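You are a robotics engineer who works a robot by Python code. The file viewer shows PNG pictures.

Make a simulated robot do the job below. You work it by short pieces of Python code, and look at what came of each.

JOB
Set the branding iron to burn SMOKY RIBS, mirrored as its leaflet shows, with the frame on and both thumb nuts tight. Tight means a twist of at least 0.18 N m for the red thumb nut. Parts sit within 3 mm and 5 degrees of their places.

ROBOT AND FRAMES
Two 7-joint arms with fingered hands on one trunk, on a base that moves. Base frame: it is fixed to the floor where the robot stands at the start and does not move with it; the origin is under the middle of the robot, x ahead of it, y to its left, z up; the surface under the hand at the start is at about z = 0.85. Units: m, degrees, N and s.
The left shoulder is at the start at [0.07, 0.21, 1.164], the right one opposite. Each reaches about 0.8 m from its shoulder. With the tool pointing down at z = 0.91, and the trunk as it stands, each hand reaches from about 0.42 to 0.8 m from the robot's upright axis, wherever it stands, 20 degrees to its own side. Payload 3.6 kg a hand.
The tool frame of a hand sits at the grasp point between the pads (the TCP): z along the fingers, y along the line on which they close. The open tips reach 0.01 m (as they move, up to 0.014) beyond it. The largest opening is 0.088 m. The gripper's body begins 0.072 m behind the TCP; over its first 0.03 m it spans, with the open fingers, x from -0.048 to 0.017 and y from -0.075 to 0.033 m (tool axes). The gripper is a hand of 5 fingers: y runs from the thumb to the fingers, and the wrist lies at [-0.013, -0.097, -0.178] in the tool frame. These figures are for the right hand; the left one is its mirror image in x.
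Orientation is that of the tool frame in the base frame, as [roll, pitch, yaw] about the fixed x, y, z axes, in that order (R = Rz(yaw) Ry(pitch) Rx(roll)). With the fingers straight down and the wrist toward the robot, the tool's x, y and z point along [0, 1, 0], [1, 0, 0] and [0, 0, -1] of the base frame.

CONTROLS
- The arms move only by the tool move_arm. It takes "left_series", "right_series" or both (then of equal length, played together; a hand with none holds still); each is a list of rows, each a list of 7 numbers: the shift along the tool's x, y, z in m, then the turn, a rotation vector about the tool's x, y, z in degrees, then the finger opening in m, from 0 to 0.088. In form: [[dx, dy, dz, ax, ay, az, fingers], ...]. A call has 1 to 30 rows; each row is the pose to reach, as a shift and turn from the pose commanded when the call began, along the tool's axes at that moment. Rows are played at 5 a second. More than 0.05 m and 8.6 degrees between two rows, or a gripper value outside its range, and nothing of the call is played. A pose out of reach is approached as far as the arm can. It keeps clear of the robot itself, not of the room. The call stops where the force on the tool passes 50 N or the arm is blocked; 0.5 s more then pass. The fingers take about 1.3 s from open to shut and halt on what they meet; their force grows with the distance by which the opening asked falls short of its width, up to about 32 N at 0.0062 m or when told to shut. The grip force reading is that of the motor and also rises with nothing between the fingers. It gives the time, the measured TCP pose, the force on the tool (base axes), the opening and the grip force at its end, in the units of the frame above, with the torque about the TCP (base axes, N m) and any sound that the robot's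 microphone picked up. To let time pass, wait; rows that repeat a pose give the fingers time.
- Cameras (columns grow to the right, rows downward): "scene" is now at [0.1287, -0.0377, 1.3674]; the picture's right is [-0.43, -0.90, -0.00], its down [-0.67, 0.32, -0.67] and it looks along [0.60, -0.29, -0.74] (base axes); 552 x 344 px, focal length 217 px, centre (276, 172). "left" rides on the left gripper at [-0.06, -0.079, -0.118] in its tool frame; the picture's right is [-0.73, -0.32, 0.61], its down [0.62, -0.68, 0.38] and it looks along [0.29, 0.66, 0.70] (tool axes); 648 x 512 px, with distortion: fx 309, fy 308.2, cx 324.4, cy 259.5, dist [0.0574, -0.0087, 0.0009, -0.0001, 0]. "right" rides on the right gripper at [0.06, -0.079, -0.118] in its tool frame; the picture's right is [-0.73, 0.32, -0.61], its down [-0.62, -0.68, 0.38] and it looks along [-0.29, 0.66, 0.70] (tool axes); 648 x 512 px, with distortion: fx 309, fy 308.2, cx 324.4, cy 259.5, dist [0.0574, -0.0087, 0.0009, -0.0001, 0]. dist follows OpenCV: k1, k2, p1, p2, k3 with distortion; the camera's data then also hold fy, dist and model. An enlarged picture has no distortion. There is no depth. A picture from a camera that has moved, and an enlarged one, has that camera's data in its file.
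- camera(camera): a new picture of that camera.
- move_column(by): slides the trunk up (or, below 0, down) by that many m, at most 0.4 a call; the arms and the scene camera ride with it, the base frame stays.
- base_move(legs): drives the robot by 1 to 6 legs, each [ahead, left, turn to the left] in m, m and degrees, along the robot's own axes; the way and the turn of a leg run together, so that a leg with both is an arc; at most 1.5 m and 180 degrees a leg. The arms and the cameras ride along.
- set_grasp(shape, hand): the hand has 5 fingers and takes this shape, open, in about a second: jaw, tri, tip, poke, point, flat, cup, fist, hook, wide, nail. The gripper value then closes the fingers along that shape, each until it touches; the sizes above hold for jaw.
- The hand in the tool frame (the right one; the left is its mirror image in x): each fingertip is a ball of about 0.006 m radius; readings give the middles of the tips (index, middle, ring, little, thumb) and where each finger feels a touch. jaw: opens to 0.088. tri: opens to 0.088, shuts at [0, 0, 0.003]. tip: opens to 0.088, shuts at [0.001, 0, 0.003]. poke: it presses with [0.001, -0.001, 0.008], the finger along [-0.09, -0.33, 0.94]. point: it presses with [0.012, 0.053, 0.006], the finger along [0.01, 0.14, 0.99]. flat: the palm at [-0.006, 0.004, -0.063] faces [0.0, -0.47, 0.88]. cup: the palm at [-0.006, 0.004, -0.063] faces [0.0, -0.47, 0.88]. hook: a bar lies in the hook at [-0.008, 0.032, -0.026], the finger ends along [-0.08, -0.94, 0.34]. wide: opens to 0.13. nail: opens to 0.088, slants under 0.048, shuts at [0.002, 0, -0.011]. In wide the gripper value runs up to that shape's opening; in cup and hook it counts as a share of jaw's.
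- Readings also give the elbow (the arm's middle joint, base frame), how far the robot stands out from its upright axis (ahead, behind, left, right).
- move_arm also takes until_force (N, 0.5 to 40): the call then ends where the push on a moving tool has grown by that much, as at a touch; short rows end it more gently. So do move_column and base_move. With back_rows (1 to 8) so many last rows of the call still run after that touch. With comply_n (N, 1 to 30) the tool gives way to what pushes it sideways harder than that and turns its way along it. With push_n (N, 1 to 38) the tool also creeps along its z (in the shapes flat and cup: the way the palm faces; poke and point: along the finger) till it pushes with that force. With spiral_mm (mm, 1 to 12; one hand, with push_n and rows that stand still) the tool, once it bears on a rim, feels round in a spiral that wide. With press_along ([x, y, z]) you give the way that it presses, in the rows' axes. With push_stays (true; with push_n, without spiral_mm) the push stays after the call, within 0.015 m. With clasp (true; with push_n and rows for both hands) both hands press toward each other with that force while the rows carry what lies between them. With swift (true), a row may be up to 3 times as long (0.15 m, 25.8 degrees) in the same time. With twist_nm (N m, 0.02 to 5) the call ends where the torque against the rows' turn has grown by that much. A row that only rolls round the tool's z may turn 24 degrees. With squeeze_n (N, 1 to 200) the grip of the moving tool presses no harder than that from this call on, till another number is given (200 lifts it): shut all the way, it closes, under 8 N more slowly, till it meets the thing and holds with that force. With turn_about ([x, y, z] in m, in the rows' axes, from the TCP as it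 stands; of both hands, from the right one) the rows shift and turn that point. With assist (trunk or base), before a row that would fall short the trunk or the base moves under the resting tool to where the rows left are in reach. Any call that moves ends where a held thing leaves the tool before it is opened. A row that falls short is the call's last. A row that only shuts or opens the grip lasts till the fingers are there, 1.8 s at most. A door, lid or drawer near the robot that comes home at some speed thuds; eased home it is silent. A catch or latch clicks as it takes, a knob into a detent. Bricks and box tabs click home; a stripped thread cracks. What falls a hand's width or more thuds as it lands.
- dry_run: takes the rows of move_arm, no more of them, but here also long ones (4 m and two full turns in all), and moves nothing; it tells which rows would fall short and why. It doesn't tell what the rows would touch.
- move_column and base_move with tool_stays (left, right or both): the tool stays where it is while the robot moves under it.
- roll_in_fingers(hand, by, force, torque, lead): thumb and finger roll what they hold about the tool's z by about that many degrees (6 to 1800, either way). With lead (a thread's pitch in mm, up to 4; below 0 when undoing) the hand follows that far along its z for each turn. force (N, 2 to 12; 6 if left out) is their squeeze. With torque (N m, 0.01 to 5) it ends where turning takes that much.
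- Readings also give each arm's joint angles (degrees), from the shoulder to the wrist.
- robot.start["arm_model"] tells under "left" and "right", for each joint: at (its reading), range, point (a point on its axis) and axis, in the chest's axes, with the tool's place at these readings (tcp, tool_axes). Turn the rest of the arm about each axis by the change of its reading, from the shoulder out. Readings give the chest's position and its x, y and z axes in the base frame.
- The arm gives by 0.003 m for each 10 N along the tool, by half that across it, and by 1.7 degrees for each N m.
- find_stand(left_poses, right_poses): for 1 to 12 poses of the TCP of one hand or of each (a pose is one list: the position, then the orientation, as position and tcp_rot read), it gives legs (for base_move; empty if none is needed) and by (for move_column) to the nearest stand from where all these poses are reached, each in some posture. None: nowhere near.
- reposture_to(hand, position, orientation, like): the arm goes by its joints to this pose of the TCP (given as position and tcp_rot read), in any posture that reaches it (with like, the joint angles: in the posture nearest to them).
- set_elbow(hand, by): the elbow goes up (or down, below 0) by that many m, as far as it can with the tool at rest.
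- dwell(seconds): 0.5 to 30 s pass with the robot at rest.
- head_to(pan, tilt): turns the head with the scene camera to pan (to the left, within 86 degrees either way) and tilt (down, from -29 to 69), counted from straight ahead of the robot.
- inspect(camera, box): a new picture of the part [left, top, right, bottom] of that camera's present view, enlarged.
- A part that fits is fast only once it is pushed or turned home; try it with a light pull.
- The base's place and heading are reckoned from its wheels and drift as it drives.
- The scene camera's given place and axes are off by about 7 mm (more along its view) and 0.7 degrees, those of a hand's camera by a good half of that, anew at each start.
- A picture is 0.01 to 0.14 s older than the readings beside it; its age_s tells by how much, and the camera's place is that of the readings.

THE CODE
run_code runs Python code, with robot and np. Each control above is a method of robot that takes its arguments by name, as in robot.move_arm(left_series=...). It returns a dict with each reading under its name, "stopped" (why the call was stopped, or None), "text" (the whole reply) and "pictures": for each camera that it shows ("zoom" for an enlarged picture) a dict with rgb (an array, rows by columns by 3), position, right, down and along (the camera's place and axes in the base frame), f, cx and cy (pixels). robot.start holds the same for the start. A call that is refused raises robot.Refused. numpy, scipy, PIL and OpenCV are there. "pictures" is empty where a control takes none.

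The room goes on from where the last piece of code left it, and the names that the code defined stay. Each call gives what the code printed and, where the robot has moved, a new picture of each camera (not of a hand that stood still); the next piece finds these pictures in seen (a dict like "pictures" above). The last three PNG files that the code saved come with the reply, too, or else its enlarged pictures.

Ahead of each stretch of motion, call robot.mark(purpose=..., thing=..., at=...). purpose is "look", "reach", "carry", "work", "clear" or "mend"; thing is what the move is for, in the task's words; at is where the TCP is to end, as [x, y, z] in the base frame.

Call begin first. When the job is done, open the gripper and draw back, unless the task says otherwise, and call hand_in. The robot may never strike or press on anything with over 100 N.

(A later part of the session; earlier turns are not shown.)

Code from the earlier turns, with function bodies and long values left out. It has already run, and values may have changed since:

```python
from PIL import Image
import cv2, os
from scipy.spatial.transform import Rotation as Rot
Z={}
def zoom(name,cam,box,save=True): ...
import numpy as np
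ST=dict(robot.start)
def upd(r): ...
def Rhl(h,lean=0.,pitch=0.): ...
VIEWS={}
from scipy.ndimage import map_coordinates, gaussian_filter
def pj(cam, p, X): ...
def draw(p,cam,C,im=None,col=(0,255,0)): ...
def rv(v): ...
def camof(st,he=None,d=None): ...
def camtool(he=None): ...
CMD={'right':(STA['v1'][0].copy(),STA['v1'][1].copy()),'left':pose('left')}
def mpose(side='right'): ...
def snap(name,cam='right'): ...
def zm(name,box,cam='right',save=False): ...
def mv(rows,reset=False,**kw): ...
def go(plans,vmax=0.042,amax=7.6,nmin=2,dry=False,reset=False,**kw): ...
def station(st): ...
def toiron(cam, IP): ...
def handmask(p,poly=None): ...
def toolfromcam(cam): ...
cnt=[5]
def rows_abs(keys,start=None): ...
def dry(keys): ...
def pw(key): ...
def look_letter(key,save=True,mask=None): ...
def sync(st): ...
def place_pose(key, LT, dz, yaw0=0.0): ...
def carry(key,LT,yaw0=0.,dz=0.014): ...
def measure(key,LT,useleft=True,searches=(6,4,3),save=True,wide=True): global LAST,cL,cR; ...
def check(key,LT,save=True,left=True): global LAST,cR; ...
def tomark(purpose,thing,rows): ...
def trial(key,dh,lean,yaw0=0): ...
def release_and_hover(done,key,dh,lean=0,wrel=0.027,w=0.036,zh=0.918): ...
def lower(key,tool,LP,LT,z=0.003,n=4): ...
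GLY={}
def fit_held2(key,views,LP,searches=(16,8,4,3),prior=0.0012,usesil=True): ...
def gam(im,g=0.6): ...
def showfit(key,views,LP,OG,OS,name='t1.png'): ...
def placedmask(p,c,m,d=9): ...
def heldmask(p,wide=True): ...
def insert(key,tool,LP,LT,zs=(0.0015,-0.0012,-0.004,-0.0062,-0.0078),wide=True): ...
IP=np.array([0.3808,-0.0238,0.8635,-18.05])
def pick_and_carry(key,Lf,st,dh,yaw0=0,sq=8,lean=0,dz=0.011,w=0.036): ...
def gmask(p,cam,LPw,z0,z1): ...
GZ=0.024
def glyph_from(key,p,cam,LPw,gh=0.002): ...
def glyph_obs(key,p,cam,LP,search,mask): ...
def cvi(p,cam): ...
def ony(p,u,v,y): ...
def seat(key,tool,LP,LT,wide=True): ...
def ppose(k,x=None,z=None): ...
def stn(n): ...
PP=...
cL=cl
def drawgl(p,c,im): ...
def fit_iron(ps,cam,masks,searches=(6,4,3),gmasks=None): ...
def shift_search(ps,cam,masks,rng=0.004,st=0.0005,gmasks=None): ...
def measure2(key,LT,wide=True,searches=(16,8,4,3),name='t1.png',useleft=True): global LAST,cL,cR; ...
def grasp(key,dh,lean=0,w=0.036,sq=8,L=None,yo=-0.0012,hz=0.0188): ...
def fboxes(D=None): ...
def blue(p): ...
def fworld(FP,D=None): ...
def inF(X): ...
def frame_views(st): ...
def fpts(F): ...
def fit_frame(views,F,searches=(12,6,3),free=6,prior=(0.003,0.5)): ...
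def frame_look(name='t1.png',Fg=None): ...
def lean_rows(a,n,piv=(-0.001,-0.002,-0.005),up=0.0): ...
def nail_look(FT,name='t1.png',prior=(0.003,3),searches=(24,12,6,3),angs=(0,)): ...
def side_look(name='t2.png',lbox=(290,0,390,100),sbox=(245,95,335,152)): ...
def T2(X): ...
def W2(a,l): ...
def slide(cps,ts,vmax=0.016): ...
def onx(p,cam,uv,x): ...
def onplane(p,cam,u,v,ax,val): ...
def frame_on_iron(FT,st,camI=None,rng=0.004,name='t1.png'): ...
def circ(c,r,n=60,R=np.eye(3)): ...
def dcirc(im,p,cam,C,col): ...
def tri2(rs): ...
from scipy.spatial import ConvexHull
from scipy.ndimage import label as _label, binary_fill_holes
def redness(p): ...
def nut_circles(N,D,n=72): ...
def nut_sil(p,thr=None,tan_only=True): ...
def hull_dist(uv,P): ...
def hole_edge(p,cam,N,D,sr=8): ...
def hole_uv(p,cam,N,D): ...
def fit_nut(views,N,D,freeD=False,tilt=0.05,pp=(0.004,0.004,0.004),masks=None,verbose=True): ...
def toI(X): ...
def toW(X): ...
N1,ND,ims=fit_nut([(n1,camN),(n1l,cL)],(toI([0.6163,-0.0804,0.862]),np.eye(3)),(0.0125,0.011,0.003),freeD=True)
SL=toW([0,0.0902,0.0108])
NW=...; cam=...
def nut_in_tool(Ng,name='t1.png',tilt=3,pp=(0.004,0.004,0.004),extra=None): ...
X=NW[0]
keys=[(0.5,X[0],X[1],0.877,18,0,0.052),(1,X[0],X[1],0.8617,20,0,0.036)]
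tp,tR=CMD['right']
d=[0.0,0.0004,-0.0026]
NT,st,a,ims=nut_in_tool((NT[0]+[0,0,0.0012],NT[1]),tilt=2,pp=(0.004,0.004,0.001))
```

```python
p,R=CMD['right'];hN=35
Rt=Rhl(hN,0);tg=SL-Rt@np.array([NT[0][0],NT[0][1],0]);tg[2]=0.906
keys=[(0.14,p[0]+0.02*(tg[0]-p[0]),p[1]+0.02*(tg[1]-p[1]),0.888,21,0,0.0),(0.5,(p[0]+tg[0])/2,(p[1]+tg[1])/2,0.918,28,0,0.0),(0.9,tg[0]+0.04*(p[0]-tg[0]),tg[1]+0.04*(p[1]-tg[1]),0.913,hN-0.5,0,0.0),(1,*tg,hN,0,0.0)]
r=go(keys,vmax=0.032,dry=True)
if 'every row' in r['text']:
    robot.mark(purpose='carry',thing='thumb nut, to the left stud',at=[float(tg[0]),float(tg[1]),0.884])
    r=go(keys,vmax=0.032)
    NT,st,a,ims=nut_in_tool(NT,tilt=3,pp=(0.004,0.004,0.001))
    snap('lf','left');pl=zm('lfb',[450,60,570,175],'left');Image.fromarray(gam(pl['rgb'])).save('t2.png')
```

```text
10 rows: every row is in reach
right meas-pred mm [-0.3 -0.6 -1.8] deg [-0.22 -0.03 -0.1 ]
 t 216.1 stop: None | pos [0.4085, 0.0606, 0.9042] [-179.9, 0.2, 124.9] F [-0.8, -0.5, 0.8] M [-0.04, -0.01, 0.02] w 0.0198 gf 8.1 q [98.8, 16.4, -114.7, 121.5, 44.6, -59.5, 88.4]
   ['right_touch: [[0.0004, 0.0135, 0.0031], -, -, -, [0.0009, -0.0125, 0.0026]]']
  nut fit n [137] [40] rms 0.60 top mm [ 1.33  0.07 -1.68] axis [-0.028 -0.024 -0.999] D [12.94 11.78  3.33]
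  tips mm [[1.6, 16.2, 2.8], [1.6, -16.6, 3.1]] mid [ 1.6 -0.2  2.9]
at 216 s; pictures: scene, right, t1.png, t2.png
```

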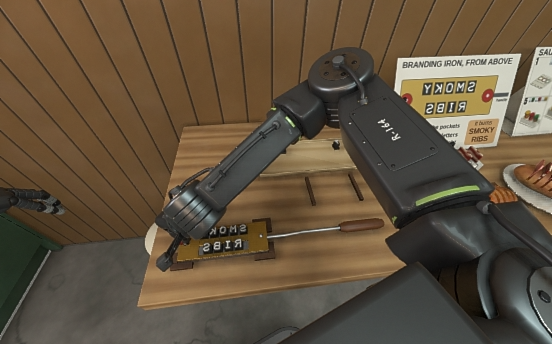

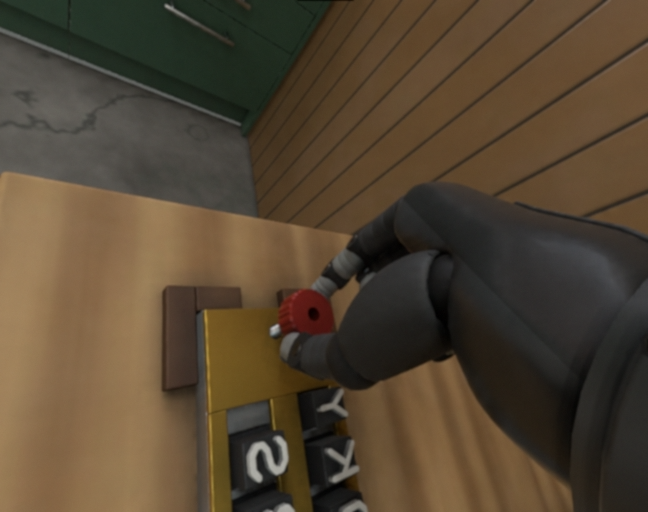

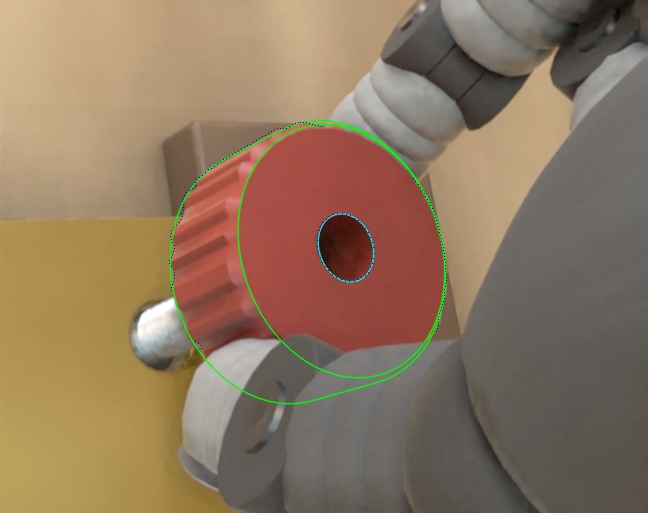

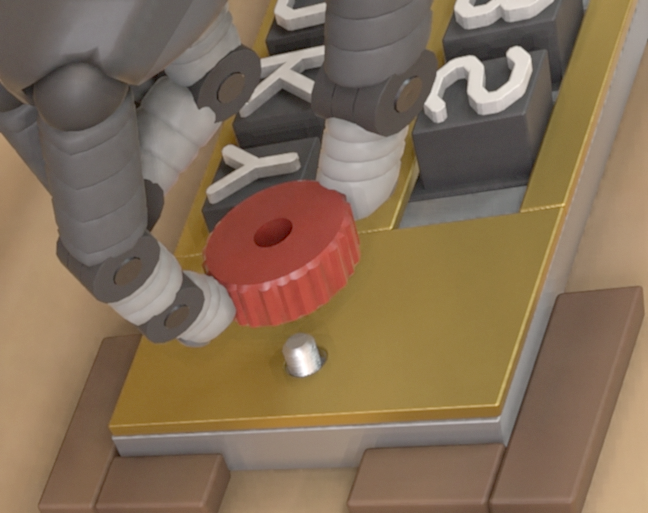

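```python
cam0=toiron(camof(st),IP)
g1=zm(st+'g1',[195,365,381,512]);g2=zm(st+'g2',[180,285,350,420])
gm=[handmask(q,np.array([(275,285),(345,230),(420,175),(648,220),(648,512),(560,512),(450,365),(360,395),(290,375)],float)) for q in (g1,g2)]
cam=shift_search([g1],cam0,None,rng=0.003,gmasks=gm[:1])
cam,n,rms=fit_iron([g1],cam,None,searches=(6,4,3),gmasks=gm[:1])
print(n,rms,(cam[0]-cam0[0])*1000,Rot.from_matrix(cam[1]@cam0[1].T).as_rotvec(degrees=True))
def stud_pts(c,r=0.003,z0=0.0036,z1=0.0108):
    t=np.linspace(0,2*np.pi,48,endpoint=False);u=np.c_[np.cos(t),np.sin(t),0*t]
    return np.vstack([(r-0.0005)*u+[c[0],c[1],z1],r*u+[c[0],c[1],z1-0.0005],r*u+[c[0],c[1],z0]])
def draw_stud(im,p,cam,c,col=(255,0,0)):
    uv=pj(cam,p,stud_pts(c));cv2.polylines(im,[(uv[ConvexHull(uv).vertices]*16).astype(np.int32)],True,col,1,cv2.LINE_AA,4);cv2.polylines(im,[(uv[:48]*16).astype(np.int32)],True,col,1,cv2.LINE_AA,4);return im
def draw_gly(im,p,cam):
    for k in PP:
        Lp=ppose(k);Q=GLY[k]['P'];X=np.c_[Q[:,:2],np.full(len(Q),GZ+0.002)]@Lp[1].T+Lp[0]
        for u,v in pj(cam,p,X):
            if 0<=u<im.shape[1] and 0<=v<im.shape[0]: im[int(v),int(u)]=(255,0,0)
    return im
F0=(np.array([0,0,0.0036]),np.eye(3))
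ims=[draw_stud(draw_gly(draw(q,cam,fpts(F0),gam(q['rgb']).copy()),q,cam),q,cam,(0,0.0902)) for q in (g1,g2)]
sl=zm('sl',[490,125,530,157],'left');sr_=zm(st+'s',[255,312,301,348])
ims2=[draw_stud(gam(sl['rgb']).copy(),sl,cL,(0,0.0902)),draw_stud(gam(sr_['rgb']).copy(),sr_,cam,(0,0.0902))]
Image.fromarray(np.vstack([np.hstack(ims),np.hstack(ims2)])).save('t1.png')
Image.fromarray(draw_gly(draw(pl,cL,fpts(F0),gam(pl['rgb']).copy()),pl,cL)).save('t2.png')
```

```text
234 0.7271038216092979 [-0.7436 -0.2162  0.0961] [-0.013   0.1671  0.2835]
at 216 s; pictures: t1.png, t2.png
```

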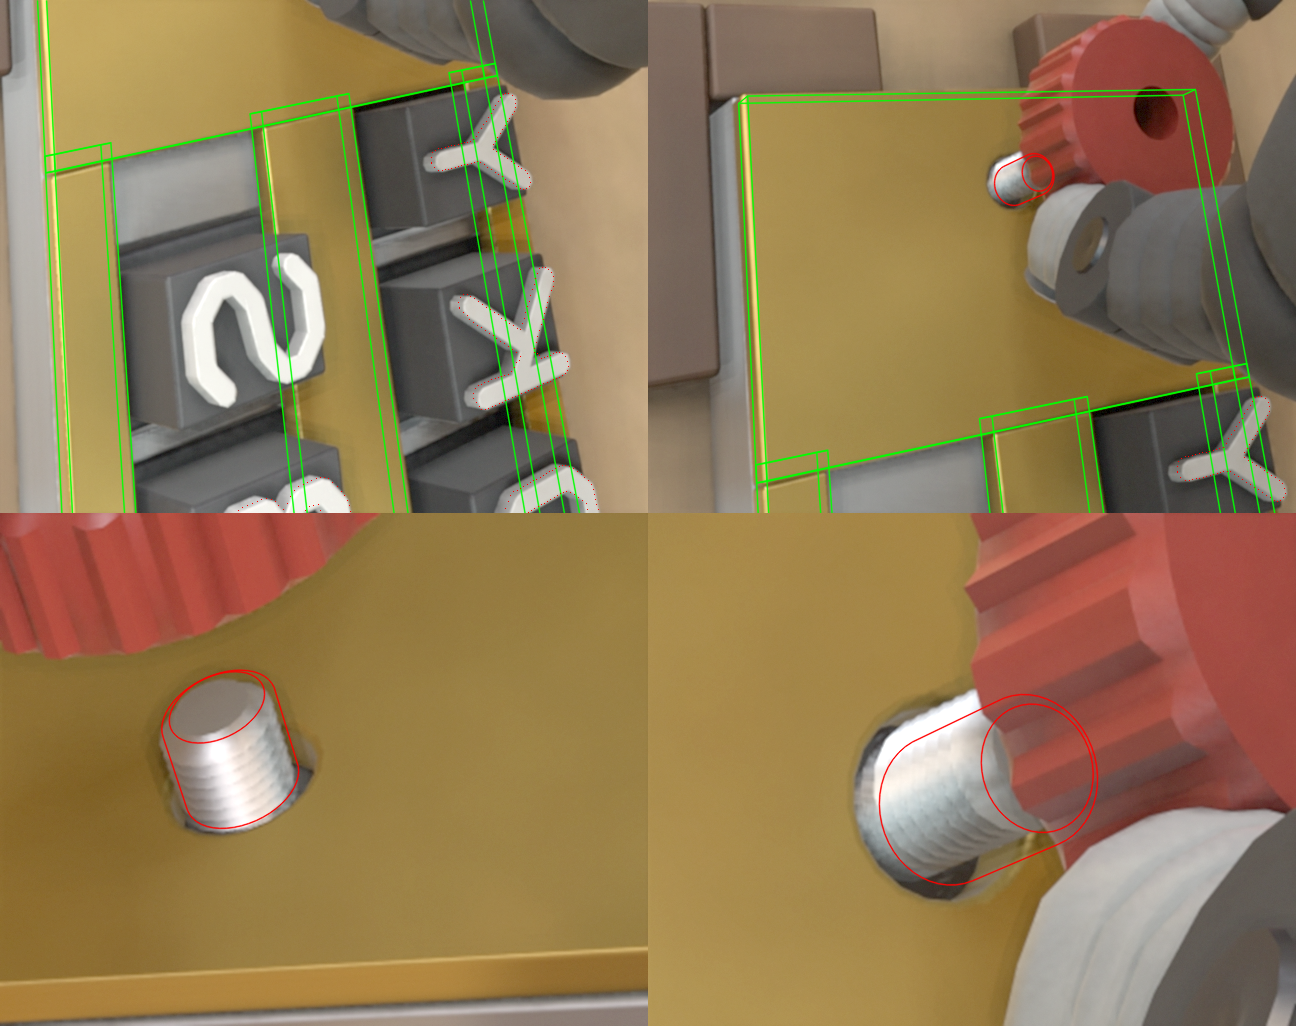

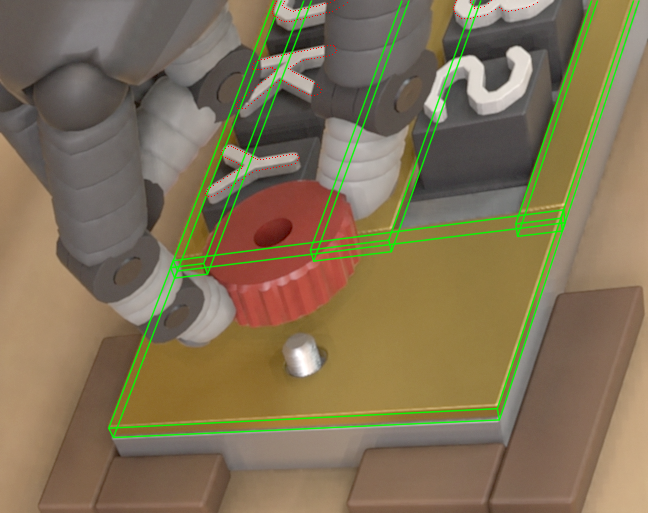

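```python
camc=(cam[0]+[0.0001,-0.00055,0],cam[1])
nl=zm('nl',[474,88,530,140],'left')
tool=toolfromcam(camc);Ng=(tool[0]+tool[1]@NT[0],np.eye(3))
print('from right only',Ng[0]*1000, tool[1]@NT[1][:,2])
NI,ND2,ims=fit_nut([(a,camc),(nl,cL)],Ng,ND,freeD=True,tilt=3)
print('bottom centre mm',np.round((NI[0]-NI[1][:,2]*ND2[1])*1000,2))
print('in tool',tool[1].T@(NI[0]-tool[0])*1000,tool[1].T@NI[1][:,2])
Image.fromarray(np.hstack(ims+[draw_stud(gam(sr_['rgb']).copy(),sr_,camc,(0,0.0902))])).save('t1.png')
```

```text
from right only [-1.8648 89.8707 42.8635] [ 0.0096 -0.034   0.9994]
  nut fit n [137, 251] [40, 39] rms 1.08 top mm [-1.46 90.04 42.29] axis [ 0.007 -0.012  1.   ] D [13.05 11.7   3.38]
bottom centre mm [-1.54 90.19 30.59]
in tool [ 1.1099  0.4481 -1.106 ] [-0.0128 -0.0083 -0.9999]
at 216 s; pictures: t1.png
```

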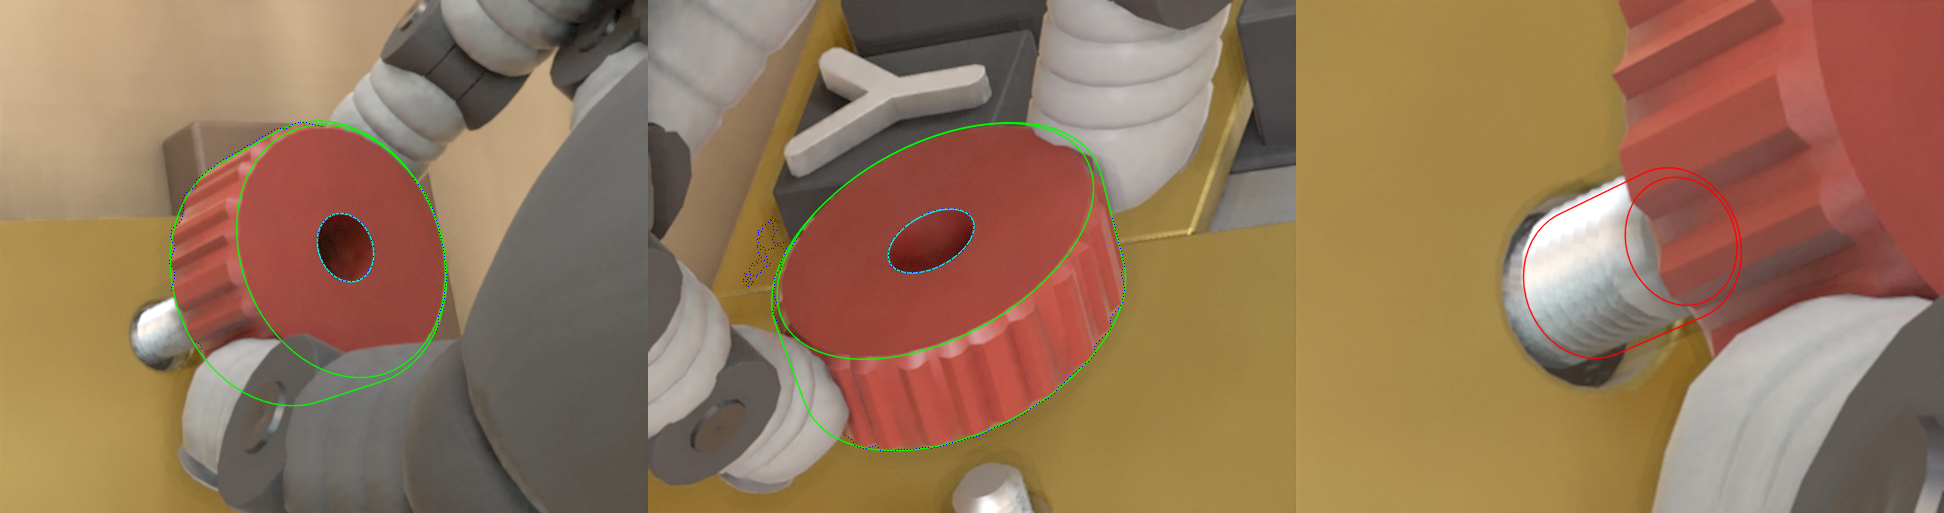

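```python
ND=ND2.copy();NT=(tool[1].T@(NI[0]-tool[0]),tool[1].T@NI[1])
FRM_off=camc[0]-cam[0]
def shift_rows(Rt,dI,prof,w=0.0,rotI=(0,0,0)):
    lat=Rt.T@np.array([dI[0],dI[1],0]);zz=Rt.T@np.array([0,0,dI[2]]);rot=Rt.T@np.array(rotI,float)
    return {'right_series':[[*map(float,lat*a+zz*b),*map(float,rot*a),w] for a,b in prof]}
bot=NI[0]-NI[1][:,2]*ND[1];dI=np.array([0,0.0902,0.0125])-bot
rows=shift_rows(tool[1],dI,((0.6,0.2),(0.95,0.55),(1,0.85),(1,1)))
tomark('carry','thumb nut, onto the left stud',rows)
r=mv(rows)
NPOLY=np.array([(275,285),(345,230),(420,175),(648,220),(648,512),(560,512),(450,365),(360,395),(290,375)],float)
def left_stud_look(NT,name='t1.png',ldy=0):
    cnt[0]+=1;st='w%d'%cnt[0];full=station(st);cam0=toiron(camof(st),IP)
    g1=zm(st+'g1',[215,365,401,512]);gm=handmask(g1,NPOLY)
    cam=shift_search([g1],cam0,None,rng=0.003,gmasks=[gm]);cam,n,rms=fit_iron([g1],cam,None,searches=(6,4,3),gmasks=[gm])
    print('  cam n',n,'rms %.2f'%rms,np.round((cam[0]-cam0[0])*1000,2),np.round(Rot.from_matrix(cam[1]@cam0[1].T).as_rotvec(degrees=True),2))
    camc=(cam[0]+FRM_off,cam[1]);tool=toolfromcam(camc);Ng=(tool[0]+tool[1]@NT[0],np.eye(3))
    a=zm(st+'n',[240,268,372,372]);snap('lf','left');uv=pj(cL,dict(VIEWS['lf']),(Ng[0]-[0,0,0.006])[None])[0];nl=zm('nl',[uv[0]-32,uv[1]-24,uv[0]+32,uv[1]+27],'left')
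    NI,_,ims=fit_nut([(a,camc),(nl,cL)],Ng,ND,tilt=3)
    bot=NI[0]-NI[1][:,2]*ND[1];print('  bottom centre mm',np.round(bot*1000,2),'nut in tool',np.round(tool[1].T@(NI[0]-tool[0])*1000,2))
    draw_stud(ims[1],nl,cL,(0,0.0902))
    Image.fromarray(np.hstack(ims+[draw_gly(draw(g1,cam,fpts(F0),gam(g1['rgb']).copy()),g1,cam)])).save(name)
    return NI,tool,bot,st
NI,tool,bot,st=left_stud_look(NT)
```

```text
right meas-pred mm [ 0.4 -0.4 -0.9] deg [-0.26 -0.08  0.02]
 t 217.4 stop: None | pos [0.4107, 0.0603, 0.8867] [-179.9, 0.3, 125.0] F [0.1, -1.2, 0.0] M [-0.01, 0.01, 0.0] w 0.0198 gf 8.6 q [96.5, 15.6, -116.5, 119.8, 41.4, -58.6, 89.4]
   ['right_touch: [[0.0017, 0.013, 0.0034], -, -, -, [0.0006, -0.0129, 0.0028]]']
  cam n 170 rms 0.69 [-1.65  1.79  0.16] [-0.07  0.01 -0.02]
  nut fit n [156, 574] [35, 31] rms 1.92 top mm [-0.36 91.53 24.79] axis [ 0.001 -0.03   1.   ] D [13.05 11.7   3.38]
  bottom centre mm [-0.38 91.88 13.1 ] nut in tool [ 1.13  0.33 -1.28]
at 217 s; pictures: scene, right, t1.png
```

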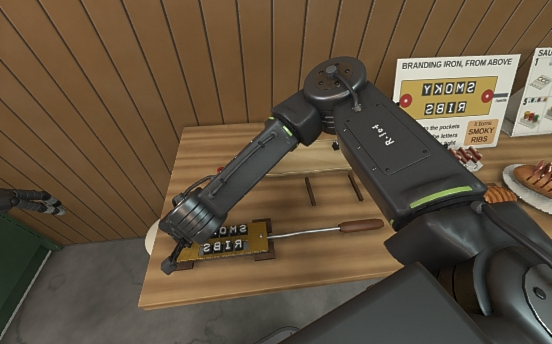

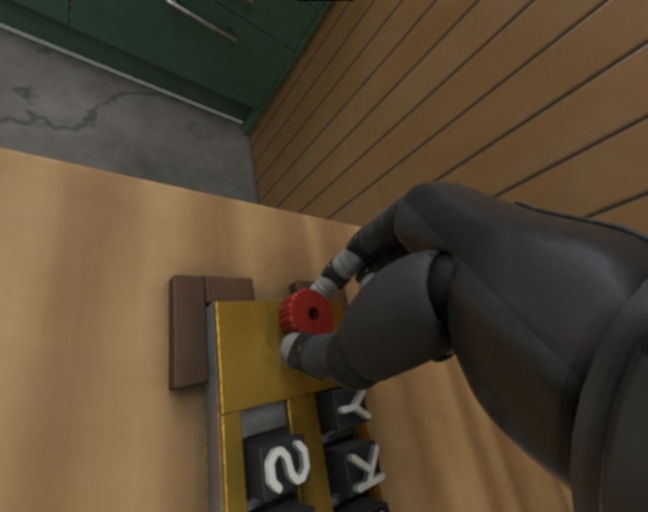

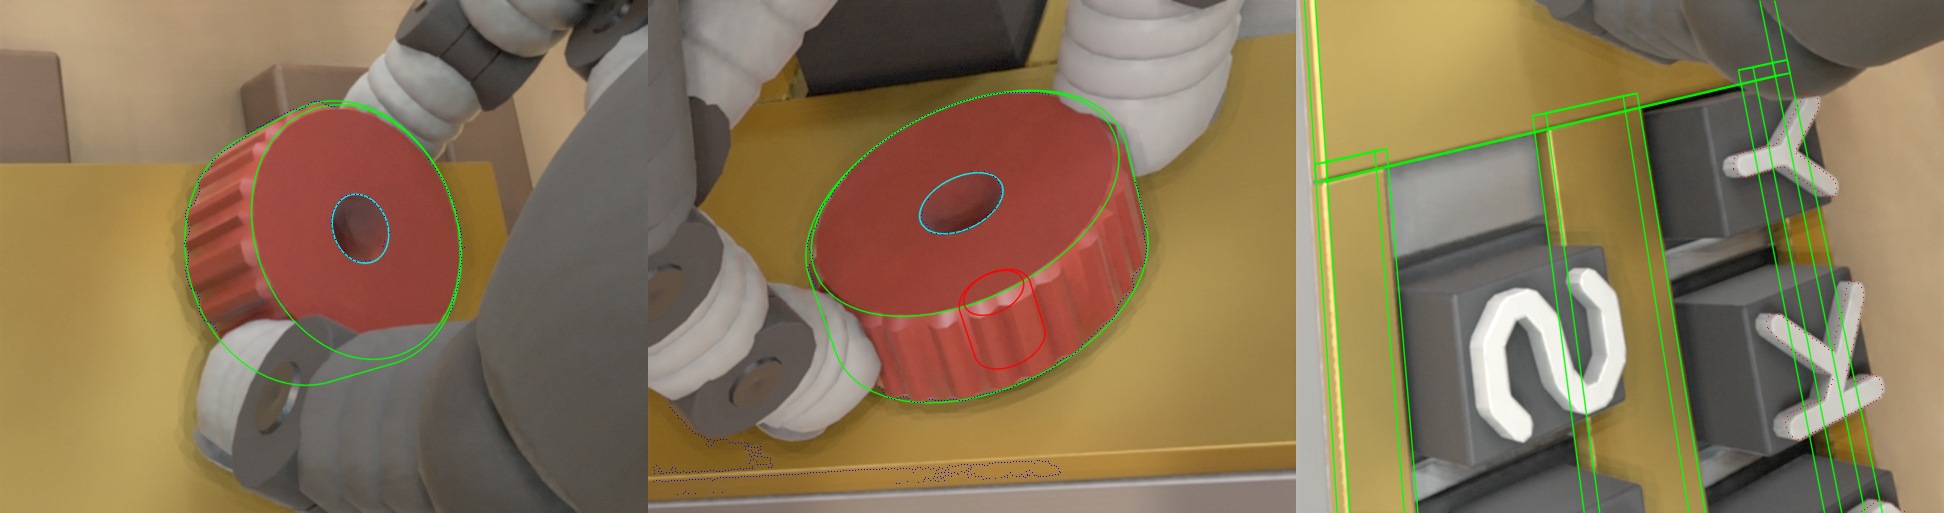

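```python
def nut_sil(p,thr=0.22,tan_only=True):
    rd=redness(p);im=gaussian_filter(p['rgb'].astype(float),(1,1,0))
    hue=(im[...,1]-im[...,2])/(im[...,0]-im[...,2]+5)
    m=((rd>0.17)&(hue<0.33)).astype(np.uint8);m=cv2.morphologyEx(m,cv2.MORPH_OPEN,np.ones((5,5),np.uint8));lb,n=_label(m)
    if n==0: return np.zeros((0,2))
    sz=np.bincount(lb.ravel())[1:];m=lb==1+np.argmax(sz);m=binary_fill_holes(m)
    cs,_=cv2.findContours(m.astype(np.uint8),cv2.RETR_EXTERNAL,cv2.CHAIN_APPROX_NONE);P=np.vstack([c[:,0] for c in cs]).astype(float)[::3]
    H,W=m.shape;P=P[(P[:,0]>4)&(P[:,1]>4)&(P[:,0]<W-5)&(P[:,1]<H-5)]
    sat=(im[...,0]-im[...,2])/(im[...,0]+im[...,2]+10)
    grey=cv2.dilate(((sat<0.10)&~m).astype(np.uint8),np.ones((15,15),np.uint8))
    if tan_only: P=P[grey[P[:,1].astype(int),P[:,0].astype(int)]==0]
    return P
camc=(tool[0]+tool[1]@camtool()[0],tool[1]@camtool()[1])
NI,ND3,ims=fit_nut([(VIEWS[st+'n'],camc),(VIEWS['nl'],cL)],(NI[0],np.eye(3)),ND,tilt=3,freeD=True)
print(np.round((NI[0]-NI[1][:,2]*ND3[1])*1000,2))
Image.fromarray(np.hstack(ims)).save('t1.png')
```

```text
nut fit n [154, 231] [36, 31] rms 0.69 top mm [-0.46 91.61 24.83] axis [ 0.001 -0.019  1.   ] D [12.86 11.45  3.29]
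[-0.48 91.83 13.38]
at 217 s; pictures: t1.png
```

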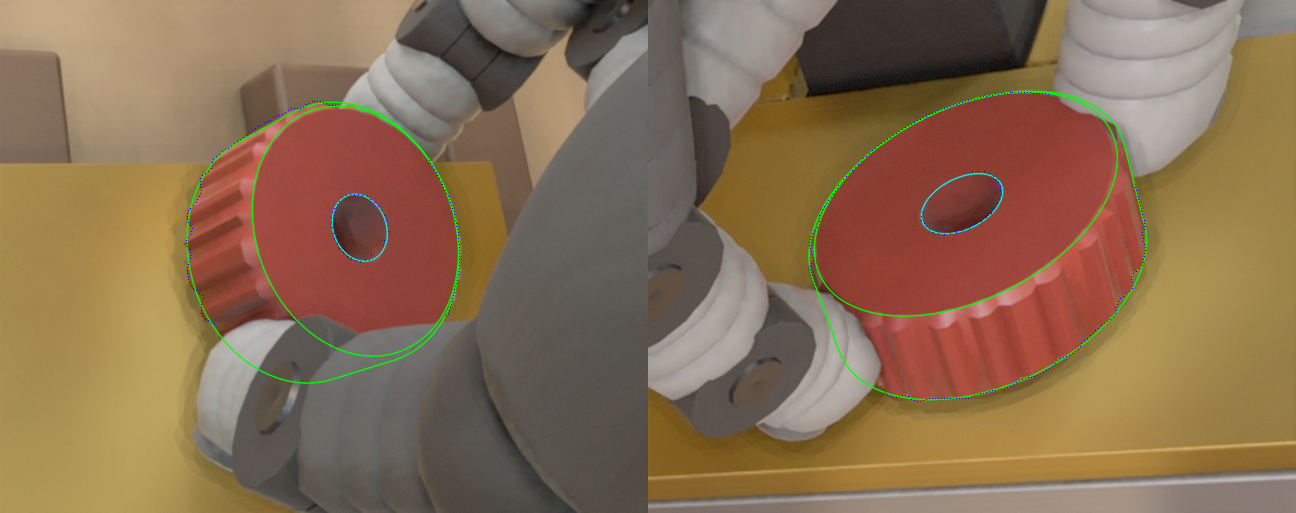

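```python
ND=ND3.copy();NT=(tool[1].T@(NI[0]-tool[0]),tool[1].T@NI[1])
bot=NI[0]-NI[1][:,2]*ND[1];dI=np.array([0,0.0903,0.0113])-bot
rows=shift_rows(tool[1],dI,((0.8,0.3),(1,1)))
tomark('carry','thumb nut, onto the left stud',rows)
r=mv(rows)
NI,tool,bot,st=left_stud_look(NT)
```

```text
right meas-pred mm [-0.8 -0.1 -1.4] deg [-0.13 -0.01  0.02]
 t 218.2 stop: None | pos [0.4095, 0.0589, 0.8839] [-179.9, 0.2, 125.0] F [0.2, 0.4, 0.1] M [0.02, 0.02, 0.03] w 0.0198 gf 8.6 q [96.2, 15.9, -116.7, 120.0, 40.9, -58.5, 89.5]
   ['right_touch: [[0.0013, 0.013, 0.0026], -, -, -, [0.0011, -0.0127, 0.0034]]']
  cam n 180 rms 0.72 [-1.28  1.16  0.2 ] [-0.01  0.02  0.1 ]
  nut fit n [156, 232] [35, 29] rms 0.71 top mm [ 0.07 89.62 22.76] axis [ 0.001 -0.014  1.   ] D [12.86 11.45  3.29]
  bottom centre mm [ 0.05 89.78 11.32] nut in tool [ 1.34  0.28 -1.42]
at 218 s; pictures: scene, t1.png
```

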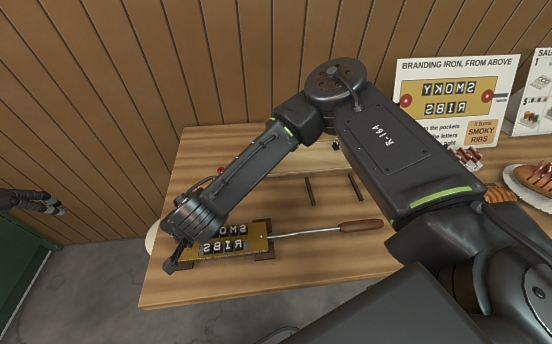

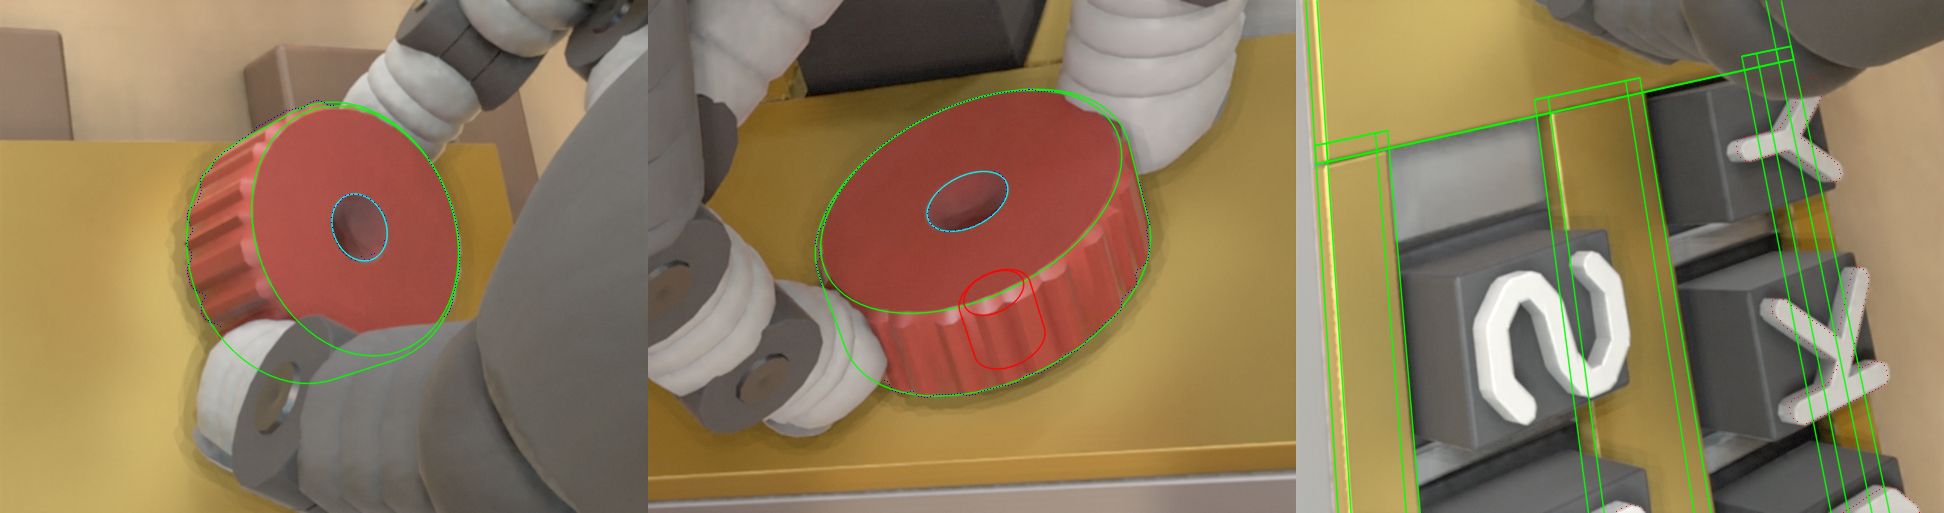

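```python
rows=shift_rows(tool[1],np.array([0,0.0003,-0.0045]),((1,0.15),(1,0.3),(1,0.45),(1,0.6),(1,0.8),(1,1)))
tomark('carry','thumb nut, onto the left stud',rows)
r=mv(rows,until_force=2.0)
NI,tool,bot,st=left_stud_look(NT)
```

```text
right meas-pred mm [0.1 0.3 1.3] deg [-0.1  -0.01  0.01]
 t 220.2 stop: stopped in row 6 (right hand): the force on the tool changed by as much as was asked; the commanded pose now lies on the row's line, as far along as the tool got | pos [0.4104, 0.0596, 0.8818] [-179.9, 0.2, 125.0] F [-0.2, -1.1, 1.1] M [0.02, 0.0, -0.02] w 0.0198 gf 8.2 q [95.8, 15.7, -116.7, 119.5, 40.6, -58.5, 89.4]
   ["stopped in row 6 (right hand): the force on the tool changed by as much as was asked; the commanded pose now lies on the row's line, as far along as the tool got", 'right_touch: [[0.0008, 0.0135, 0.0026], -, -, -, [0.0013, -0.0125, 0.0036]]']
  cam n 167 rms 0.72 [-1.67  1.98  0.84] [-0.07  0.03 -0.02]
  nut fit n [155, 231] [33, 25] rms 0.69 top mm [-0.   90.86 20.48] axis [ 0.01  -0.014  1.   ] D [12.86 11.45  3.29]
  bottom centre mm [-0.11 91.02  9.04] nut in tool [ 1.21  0.44 -1.52]
at 220 s; pictures: scene, t1.png
```

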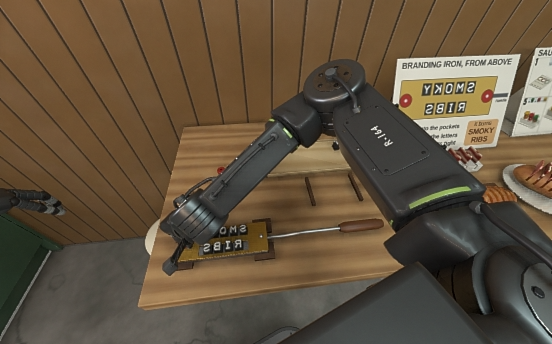

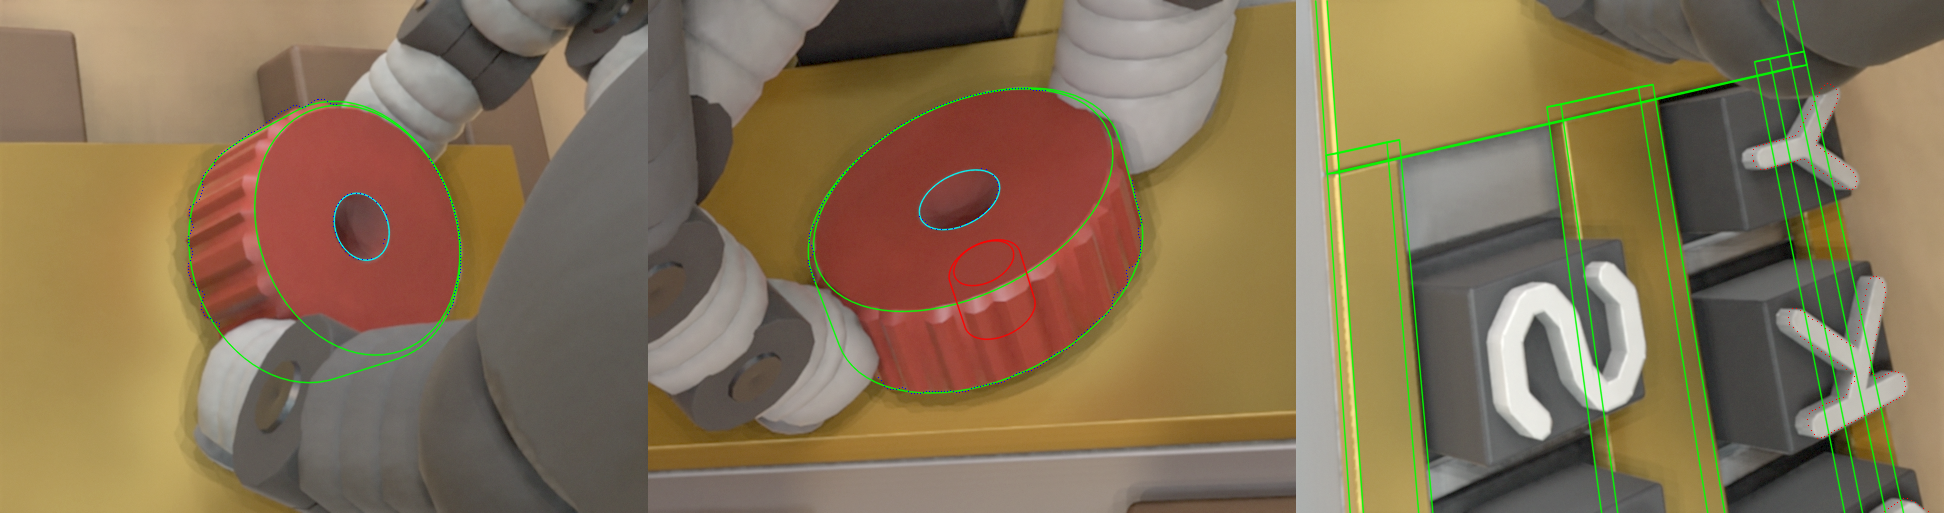

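```python
robot.mark(purpose='work',thing='thumb nut, screw it on the left stud',at=[float(x) for x in CMD['right'][0]-[0,0,0.0054]])
r=upd(robot.roll_in_fingers(hand='right',by=180,force=6,torque=0.2,lead=1.0));print(r['text'])
CMD['right']=(mpose('right')[0],CMD['right'][1])
NI,tool,bot,st=left_stud_look(NT)
```

```text
time_s: 231.0
left_position: [0.4608, 0.2723, 1.0193]
left_tcp_rot: [179.8, -0.2, 35.1]
left_ft_force: [0.2, -0.1, 0.2]
left_moment: [0.0, -0.01, -0.01]
left_width: 0.0876
left_finger_force: 0.0
left_shape: jaw
left_fingertips: [[-0.0052, 0.0491, 0.0022], [0.0086, 0.05, 0.0029], [0.0226, 0.0509, 0.0001], [0.036, 0.0472, -0.0162], [0.0007, -0.0502, 0.0019]]
left_joint angles: [117.0, 77.4, -114.9, 114.5, 109.6, -54.1, -23.7]
left_elbow: [0.1589, 0.502, 1.197]
right_position: [0.4094, 0.0592, 0.8816]
right_tcp_rot: [-179.9, 0.3, 125.0]
right_ft_force: [-0.3, -0.3, -0.3]
right_moment: [0.04, 0.05, -0.01]
right_width: 0.0272
right_finger_force: 0.1
right_shape: tip
right_fingertips: [[0.0057, 0.0198, 0.0042], [-0.0074, -0.0018, -0.0429], [-0.0215, -0.005, -0.0485], [-0.0312, -0.0065, -0.0535], [-0.0039, -0.0198, 0.003]]
right_joint angles: [95.7, 15.8, -116.8, 119.7, 40.4, -58.6, 89.5]
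right_elbow: [0.37, -0.2706, 1.1838]
trunk travel left (down, up): [-0.704, 0.236]
robot x, y, heading: [-0.0016, 0.003, 0.0]
stands out: [0.526, 0.267, 0.574, 0.336]
chest position: [0.0031, 0.0022, 1.1684]
chest axes: [[1.0, 0.0, -0.0026], [0.0, 1.0, -0.0013], [0.0026, 0.0013, 1.0]]
head pan, tilt: [-25.3, 48.0]
fingers rolled: 177.0
strokes: 5
  cam n 164 rms 0.74 [-0.97  1.98  0.58] [-0.07  0.02 -0.04]
  nut fit n [257, 259] [32, 25] rms 0.74 top mm [-0.18 90.84 19.97] axis [ 0.011 -0.014  1.   ] D [12.86 11.45  3.29]
  bottom centre mm [-0.3  91.    8.52] nut in tool [ 1.38  0.94 -1.52]
at 231 s; pictures: scene, right, t1.png
```

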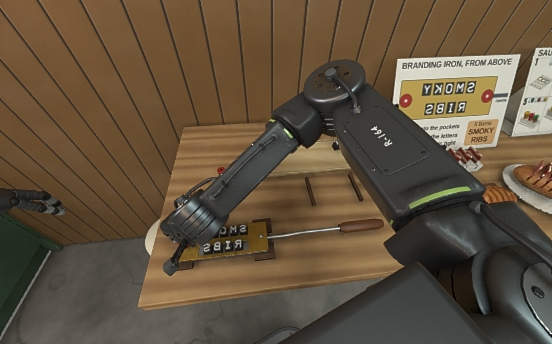

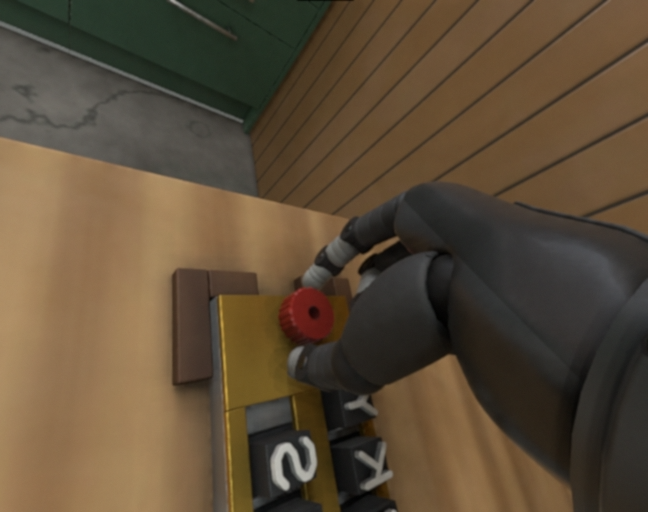

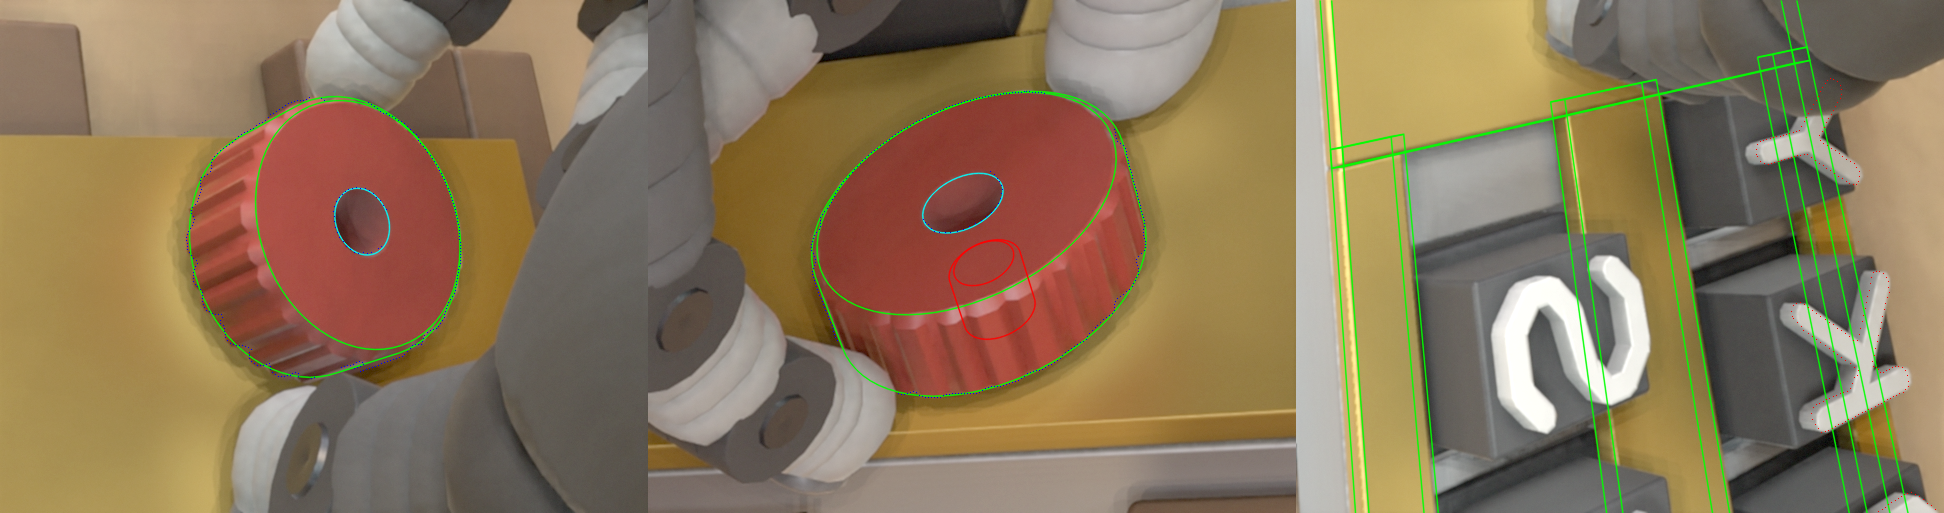

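```python
def rollrep(r):
    print([l for l in r['text'].split('\n') if l.startswith(('time_s','right_position','right_tcp','right_ft','right_moment','right_width','right_finger_f','right_touch')) or not l.startswith(('left_','right_','trunk travel','robot x','stands out','chest ','head pan'))],r['stopped'])
    CMD['right']=mpose('right')
r=upd(robot.roll_in_fingers(hand='right',by=1050,force=6,torque=0.2,lead=0.85));rollrep(r)
NI,tool,bot,st=left_stud_look(NT)
```

```text
['time_s: 321.6', 'right_position: [0.4246, 0.0614, 0.8795]', 'right_tcp_rot: [179.2, 0.2, 145.8]', 'right_ft_force: [-0.2, 0.3, -0.1]', 'right_moment: [-0.01, 0.0, -0.01]', 'right_width: 0.0419', 'right_finger_force: 0.0', 'fingers rolled: 1034.0', 'strokes: 26', 'stopped: it turns too hard, or the strokes slip, at about 0.16 N m'] it turns too hard, or the strokes slip, at about 0.16 N m
  cam n 88 rms 0.90 [-1.12  1.6   0.32] [-0.    0.    0.03]
  nut fit n [322, 201] [36, 37] rms 0.87 top mm [-1.3  90.48 16.99] axis [ 0.01  -0.014  1.   ] D [12.86 11.45  3.29]
  bottom centre mm [-1.41 90.64  5.54] nut in tool [13.23 -9.28 -0.98]
at 322 s; pictures: scene, right, t1.png
```

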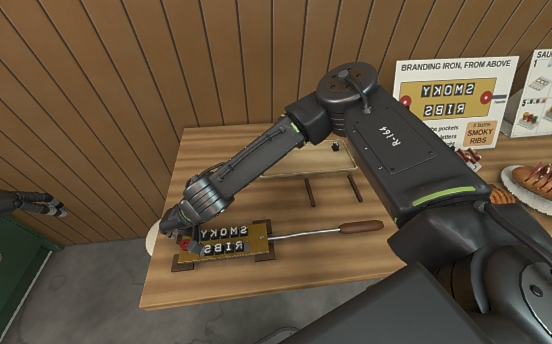

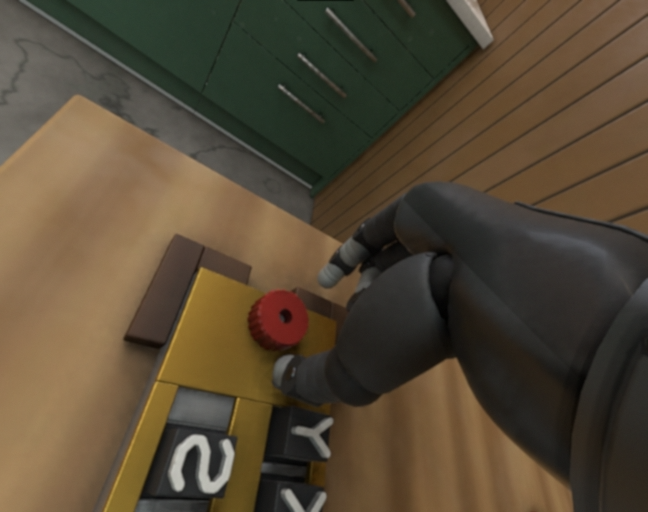

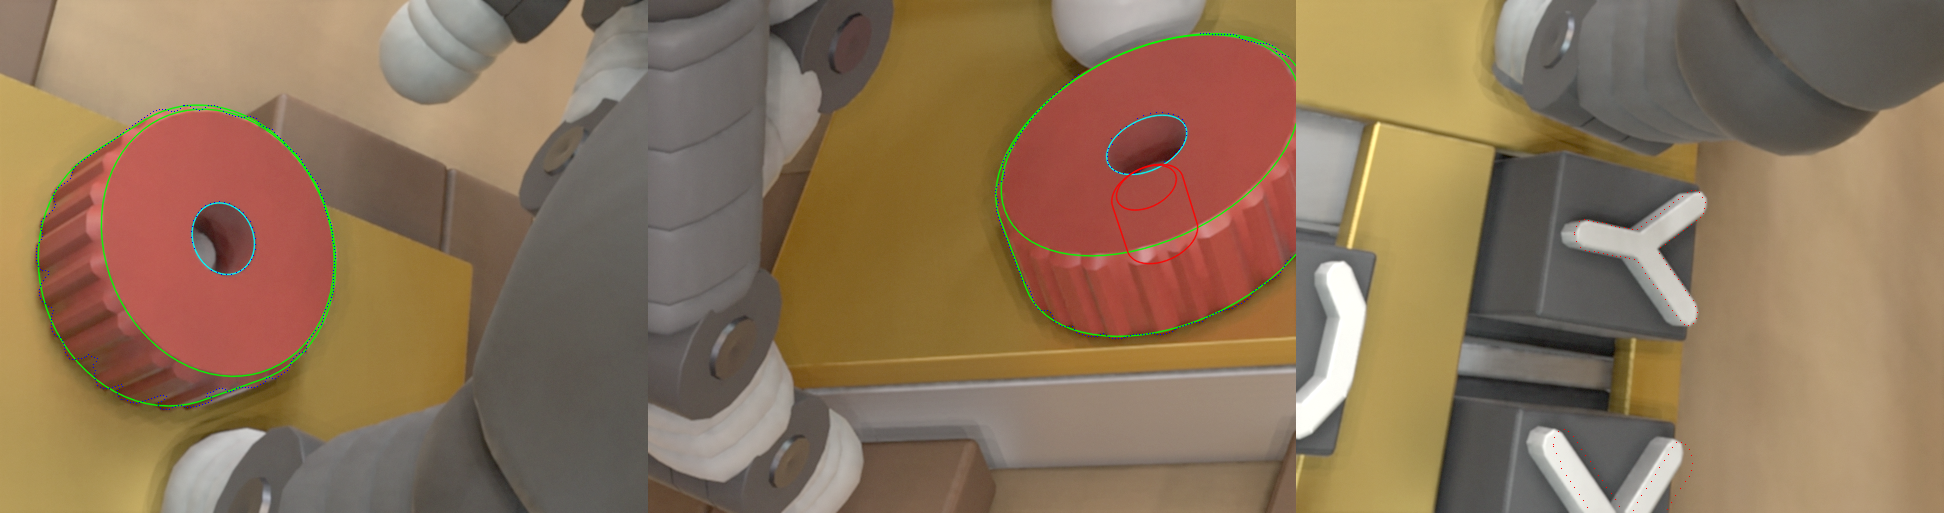

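```python
print(r['text'].split('right_position')[1])
snap('lf','left');pl=zm('lfb',[430,0,630,160],'left');pl2=zm('lfc',[450,80,570,175],'left')
Image.fromarray(np.hstack([draw_gly(draw(q,cL,fpts(F0),gam(q['rgb']).copy()),q,cL) for q in (pl,pl2)])).save('t1.png')
q1=zm('q1',[200,270,380,412]);q2=zm('q2',[120,340,340,512])
Image.fromarray(np.hstack([gam(q1['rgb']),gam(q2['rgb'])])).save('t2.png')
zoom('s8','scene',[160,200,290,281],False);Image.fromarray(cv2.resize(Z['s8']['rgb'],(1104,688))).save('t3.png')
```

```text
: [0.4246, 0.0614, 0.8795]
right_tcp_rot: [179.2, 0.2, 145.8]
right_ft_force: [-0.2, 0.3, -0.1]
right_moment: [-0.01, 0.0, -0.01]
right_width: 0.0419
right_finger_force: 0.0
right_shape: tip
right_fingertips: [[-0.0003, 0.0267, 0.0029], [-0.0069, -0.0037, -0.0395], [-0.0209, -0.0057, -0.0473], [-0.0303, -0.0065, -0.0522], [-0.0006, -0.0271, 0.0033]]
right_joint angles: [94.9, 20.1, -117.7, 114.1, 45.8, -39.4, 62.6]
right_elbow: [0.3663, -0.2913, 1.1845]
trunk travel left (down, up): [-0.708, 0.232]
robot x, y, heading: [-0.0016, 0.003, 0.0]
stands out: [0.526, 0.267, 0.574, 0.357]
chest position: [0.0033, 0.0014, 1.1738]
chest axes: [[1.0, 0.0, -0.0026], [0.0, 1.0, -0.0012], [0.0026, 0.0012, 1.0]]
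head pan, tilt: [-25.3, 48.0]
fingers rolled: 1034.0
strokes: 26
stopped: it turns too hard, or the strokes slip, at about 0.16 N m
at 322 s; pictures: t1.png, t2.png, t3.png
```

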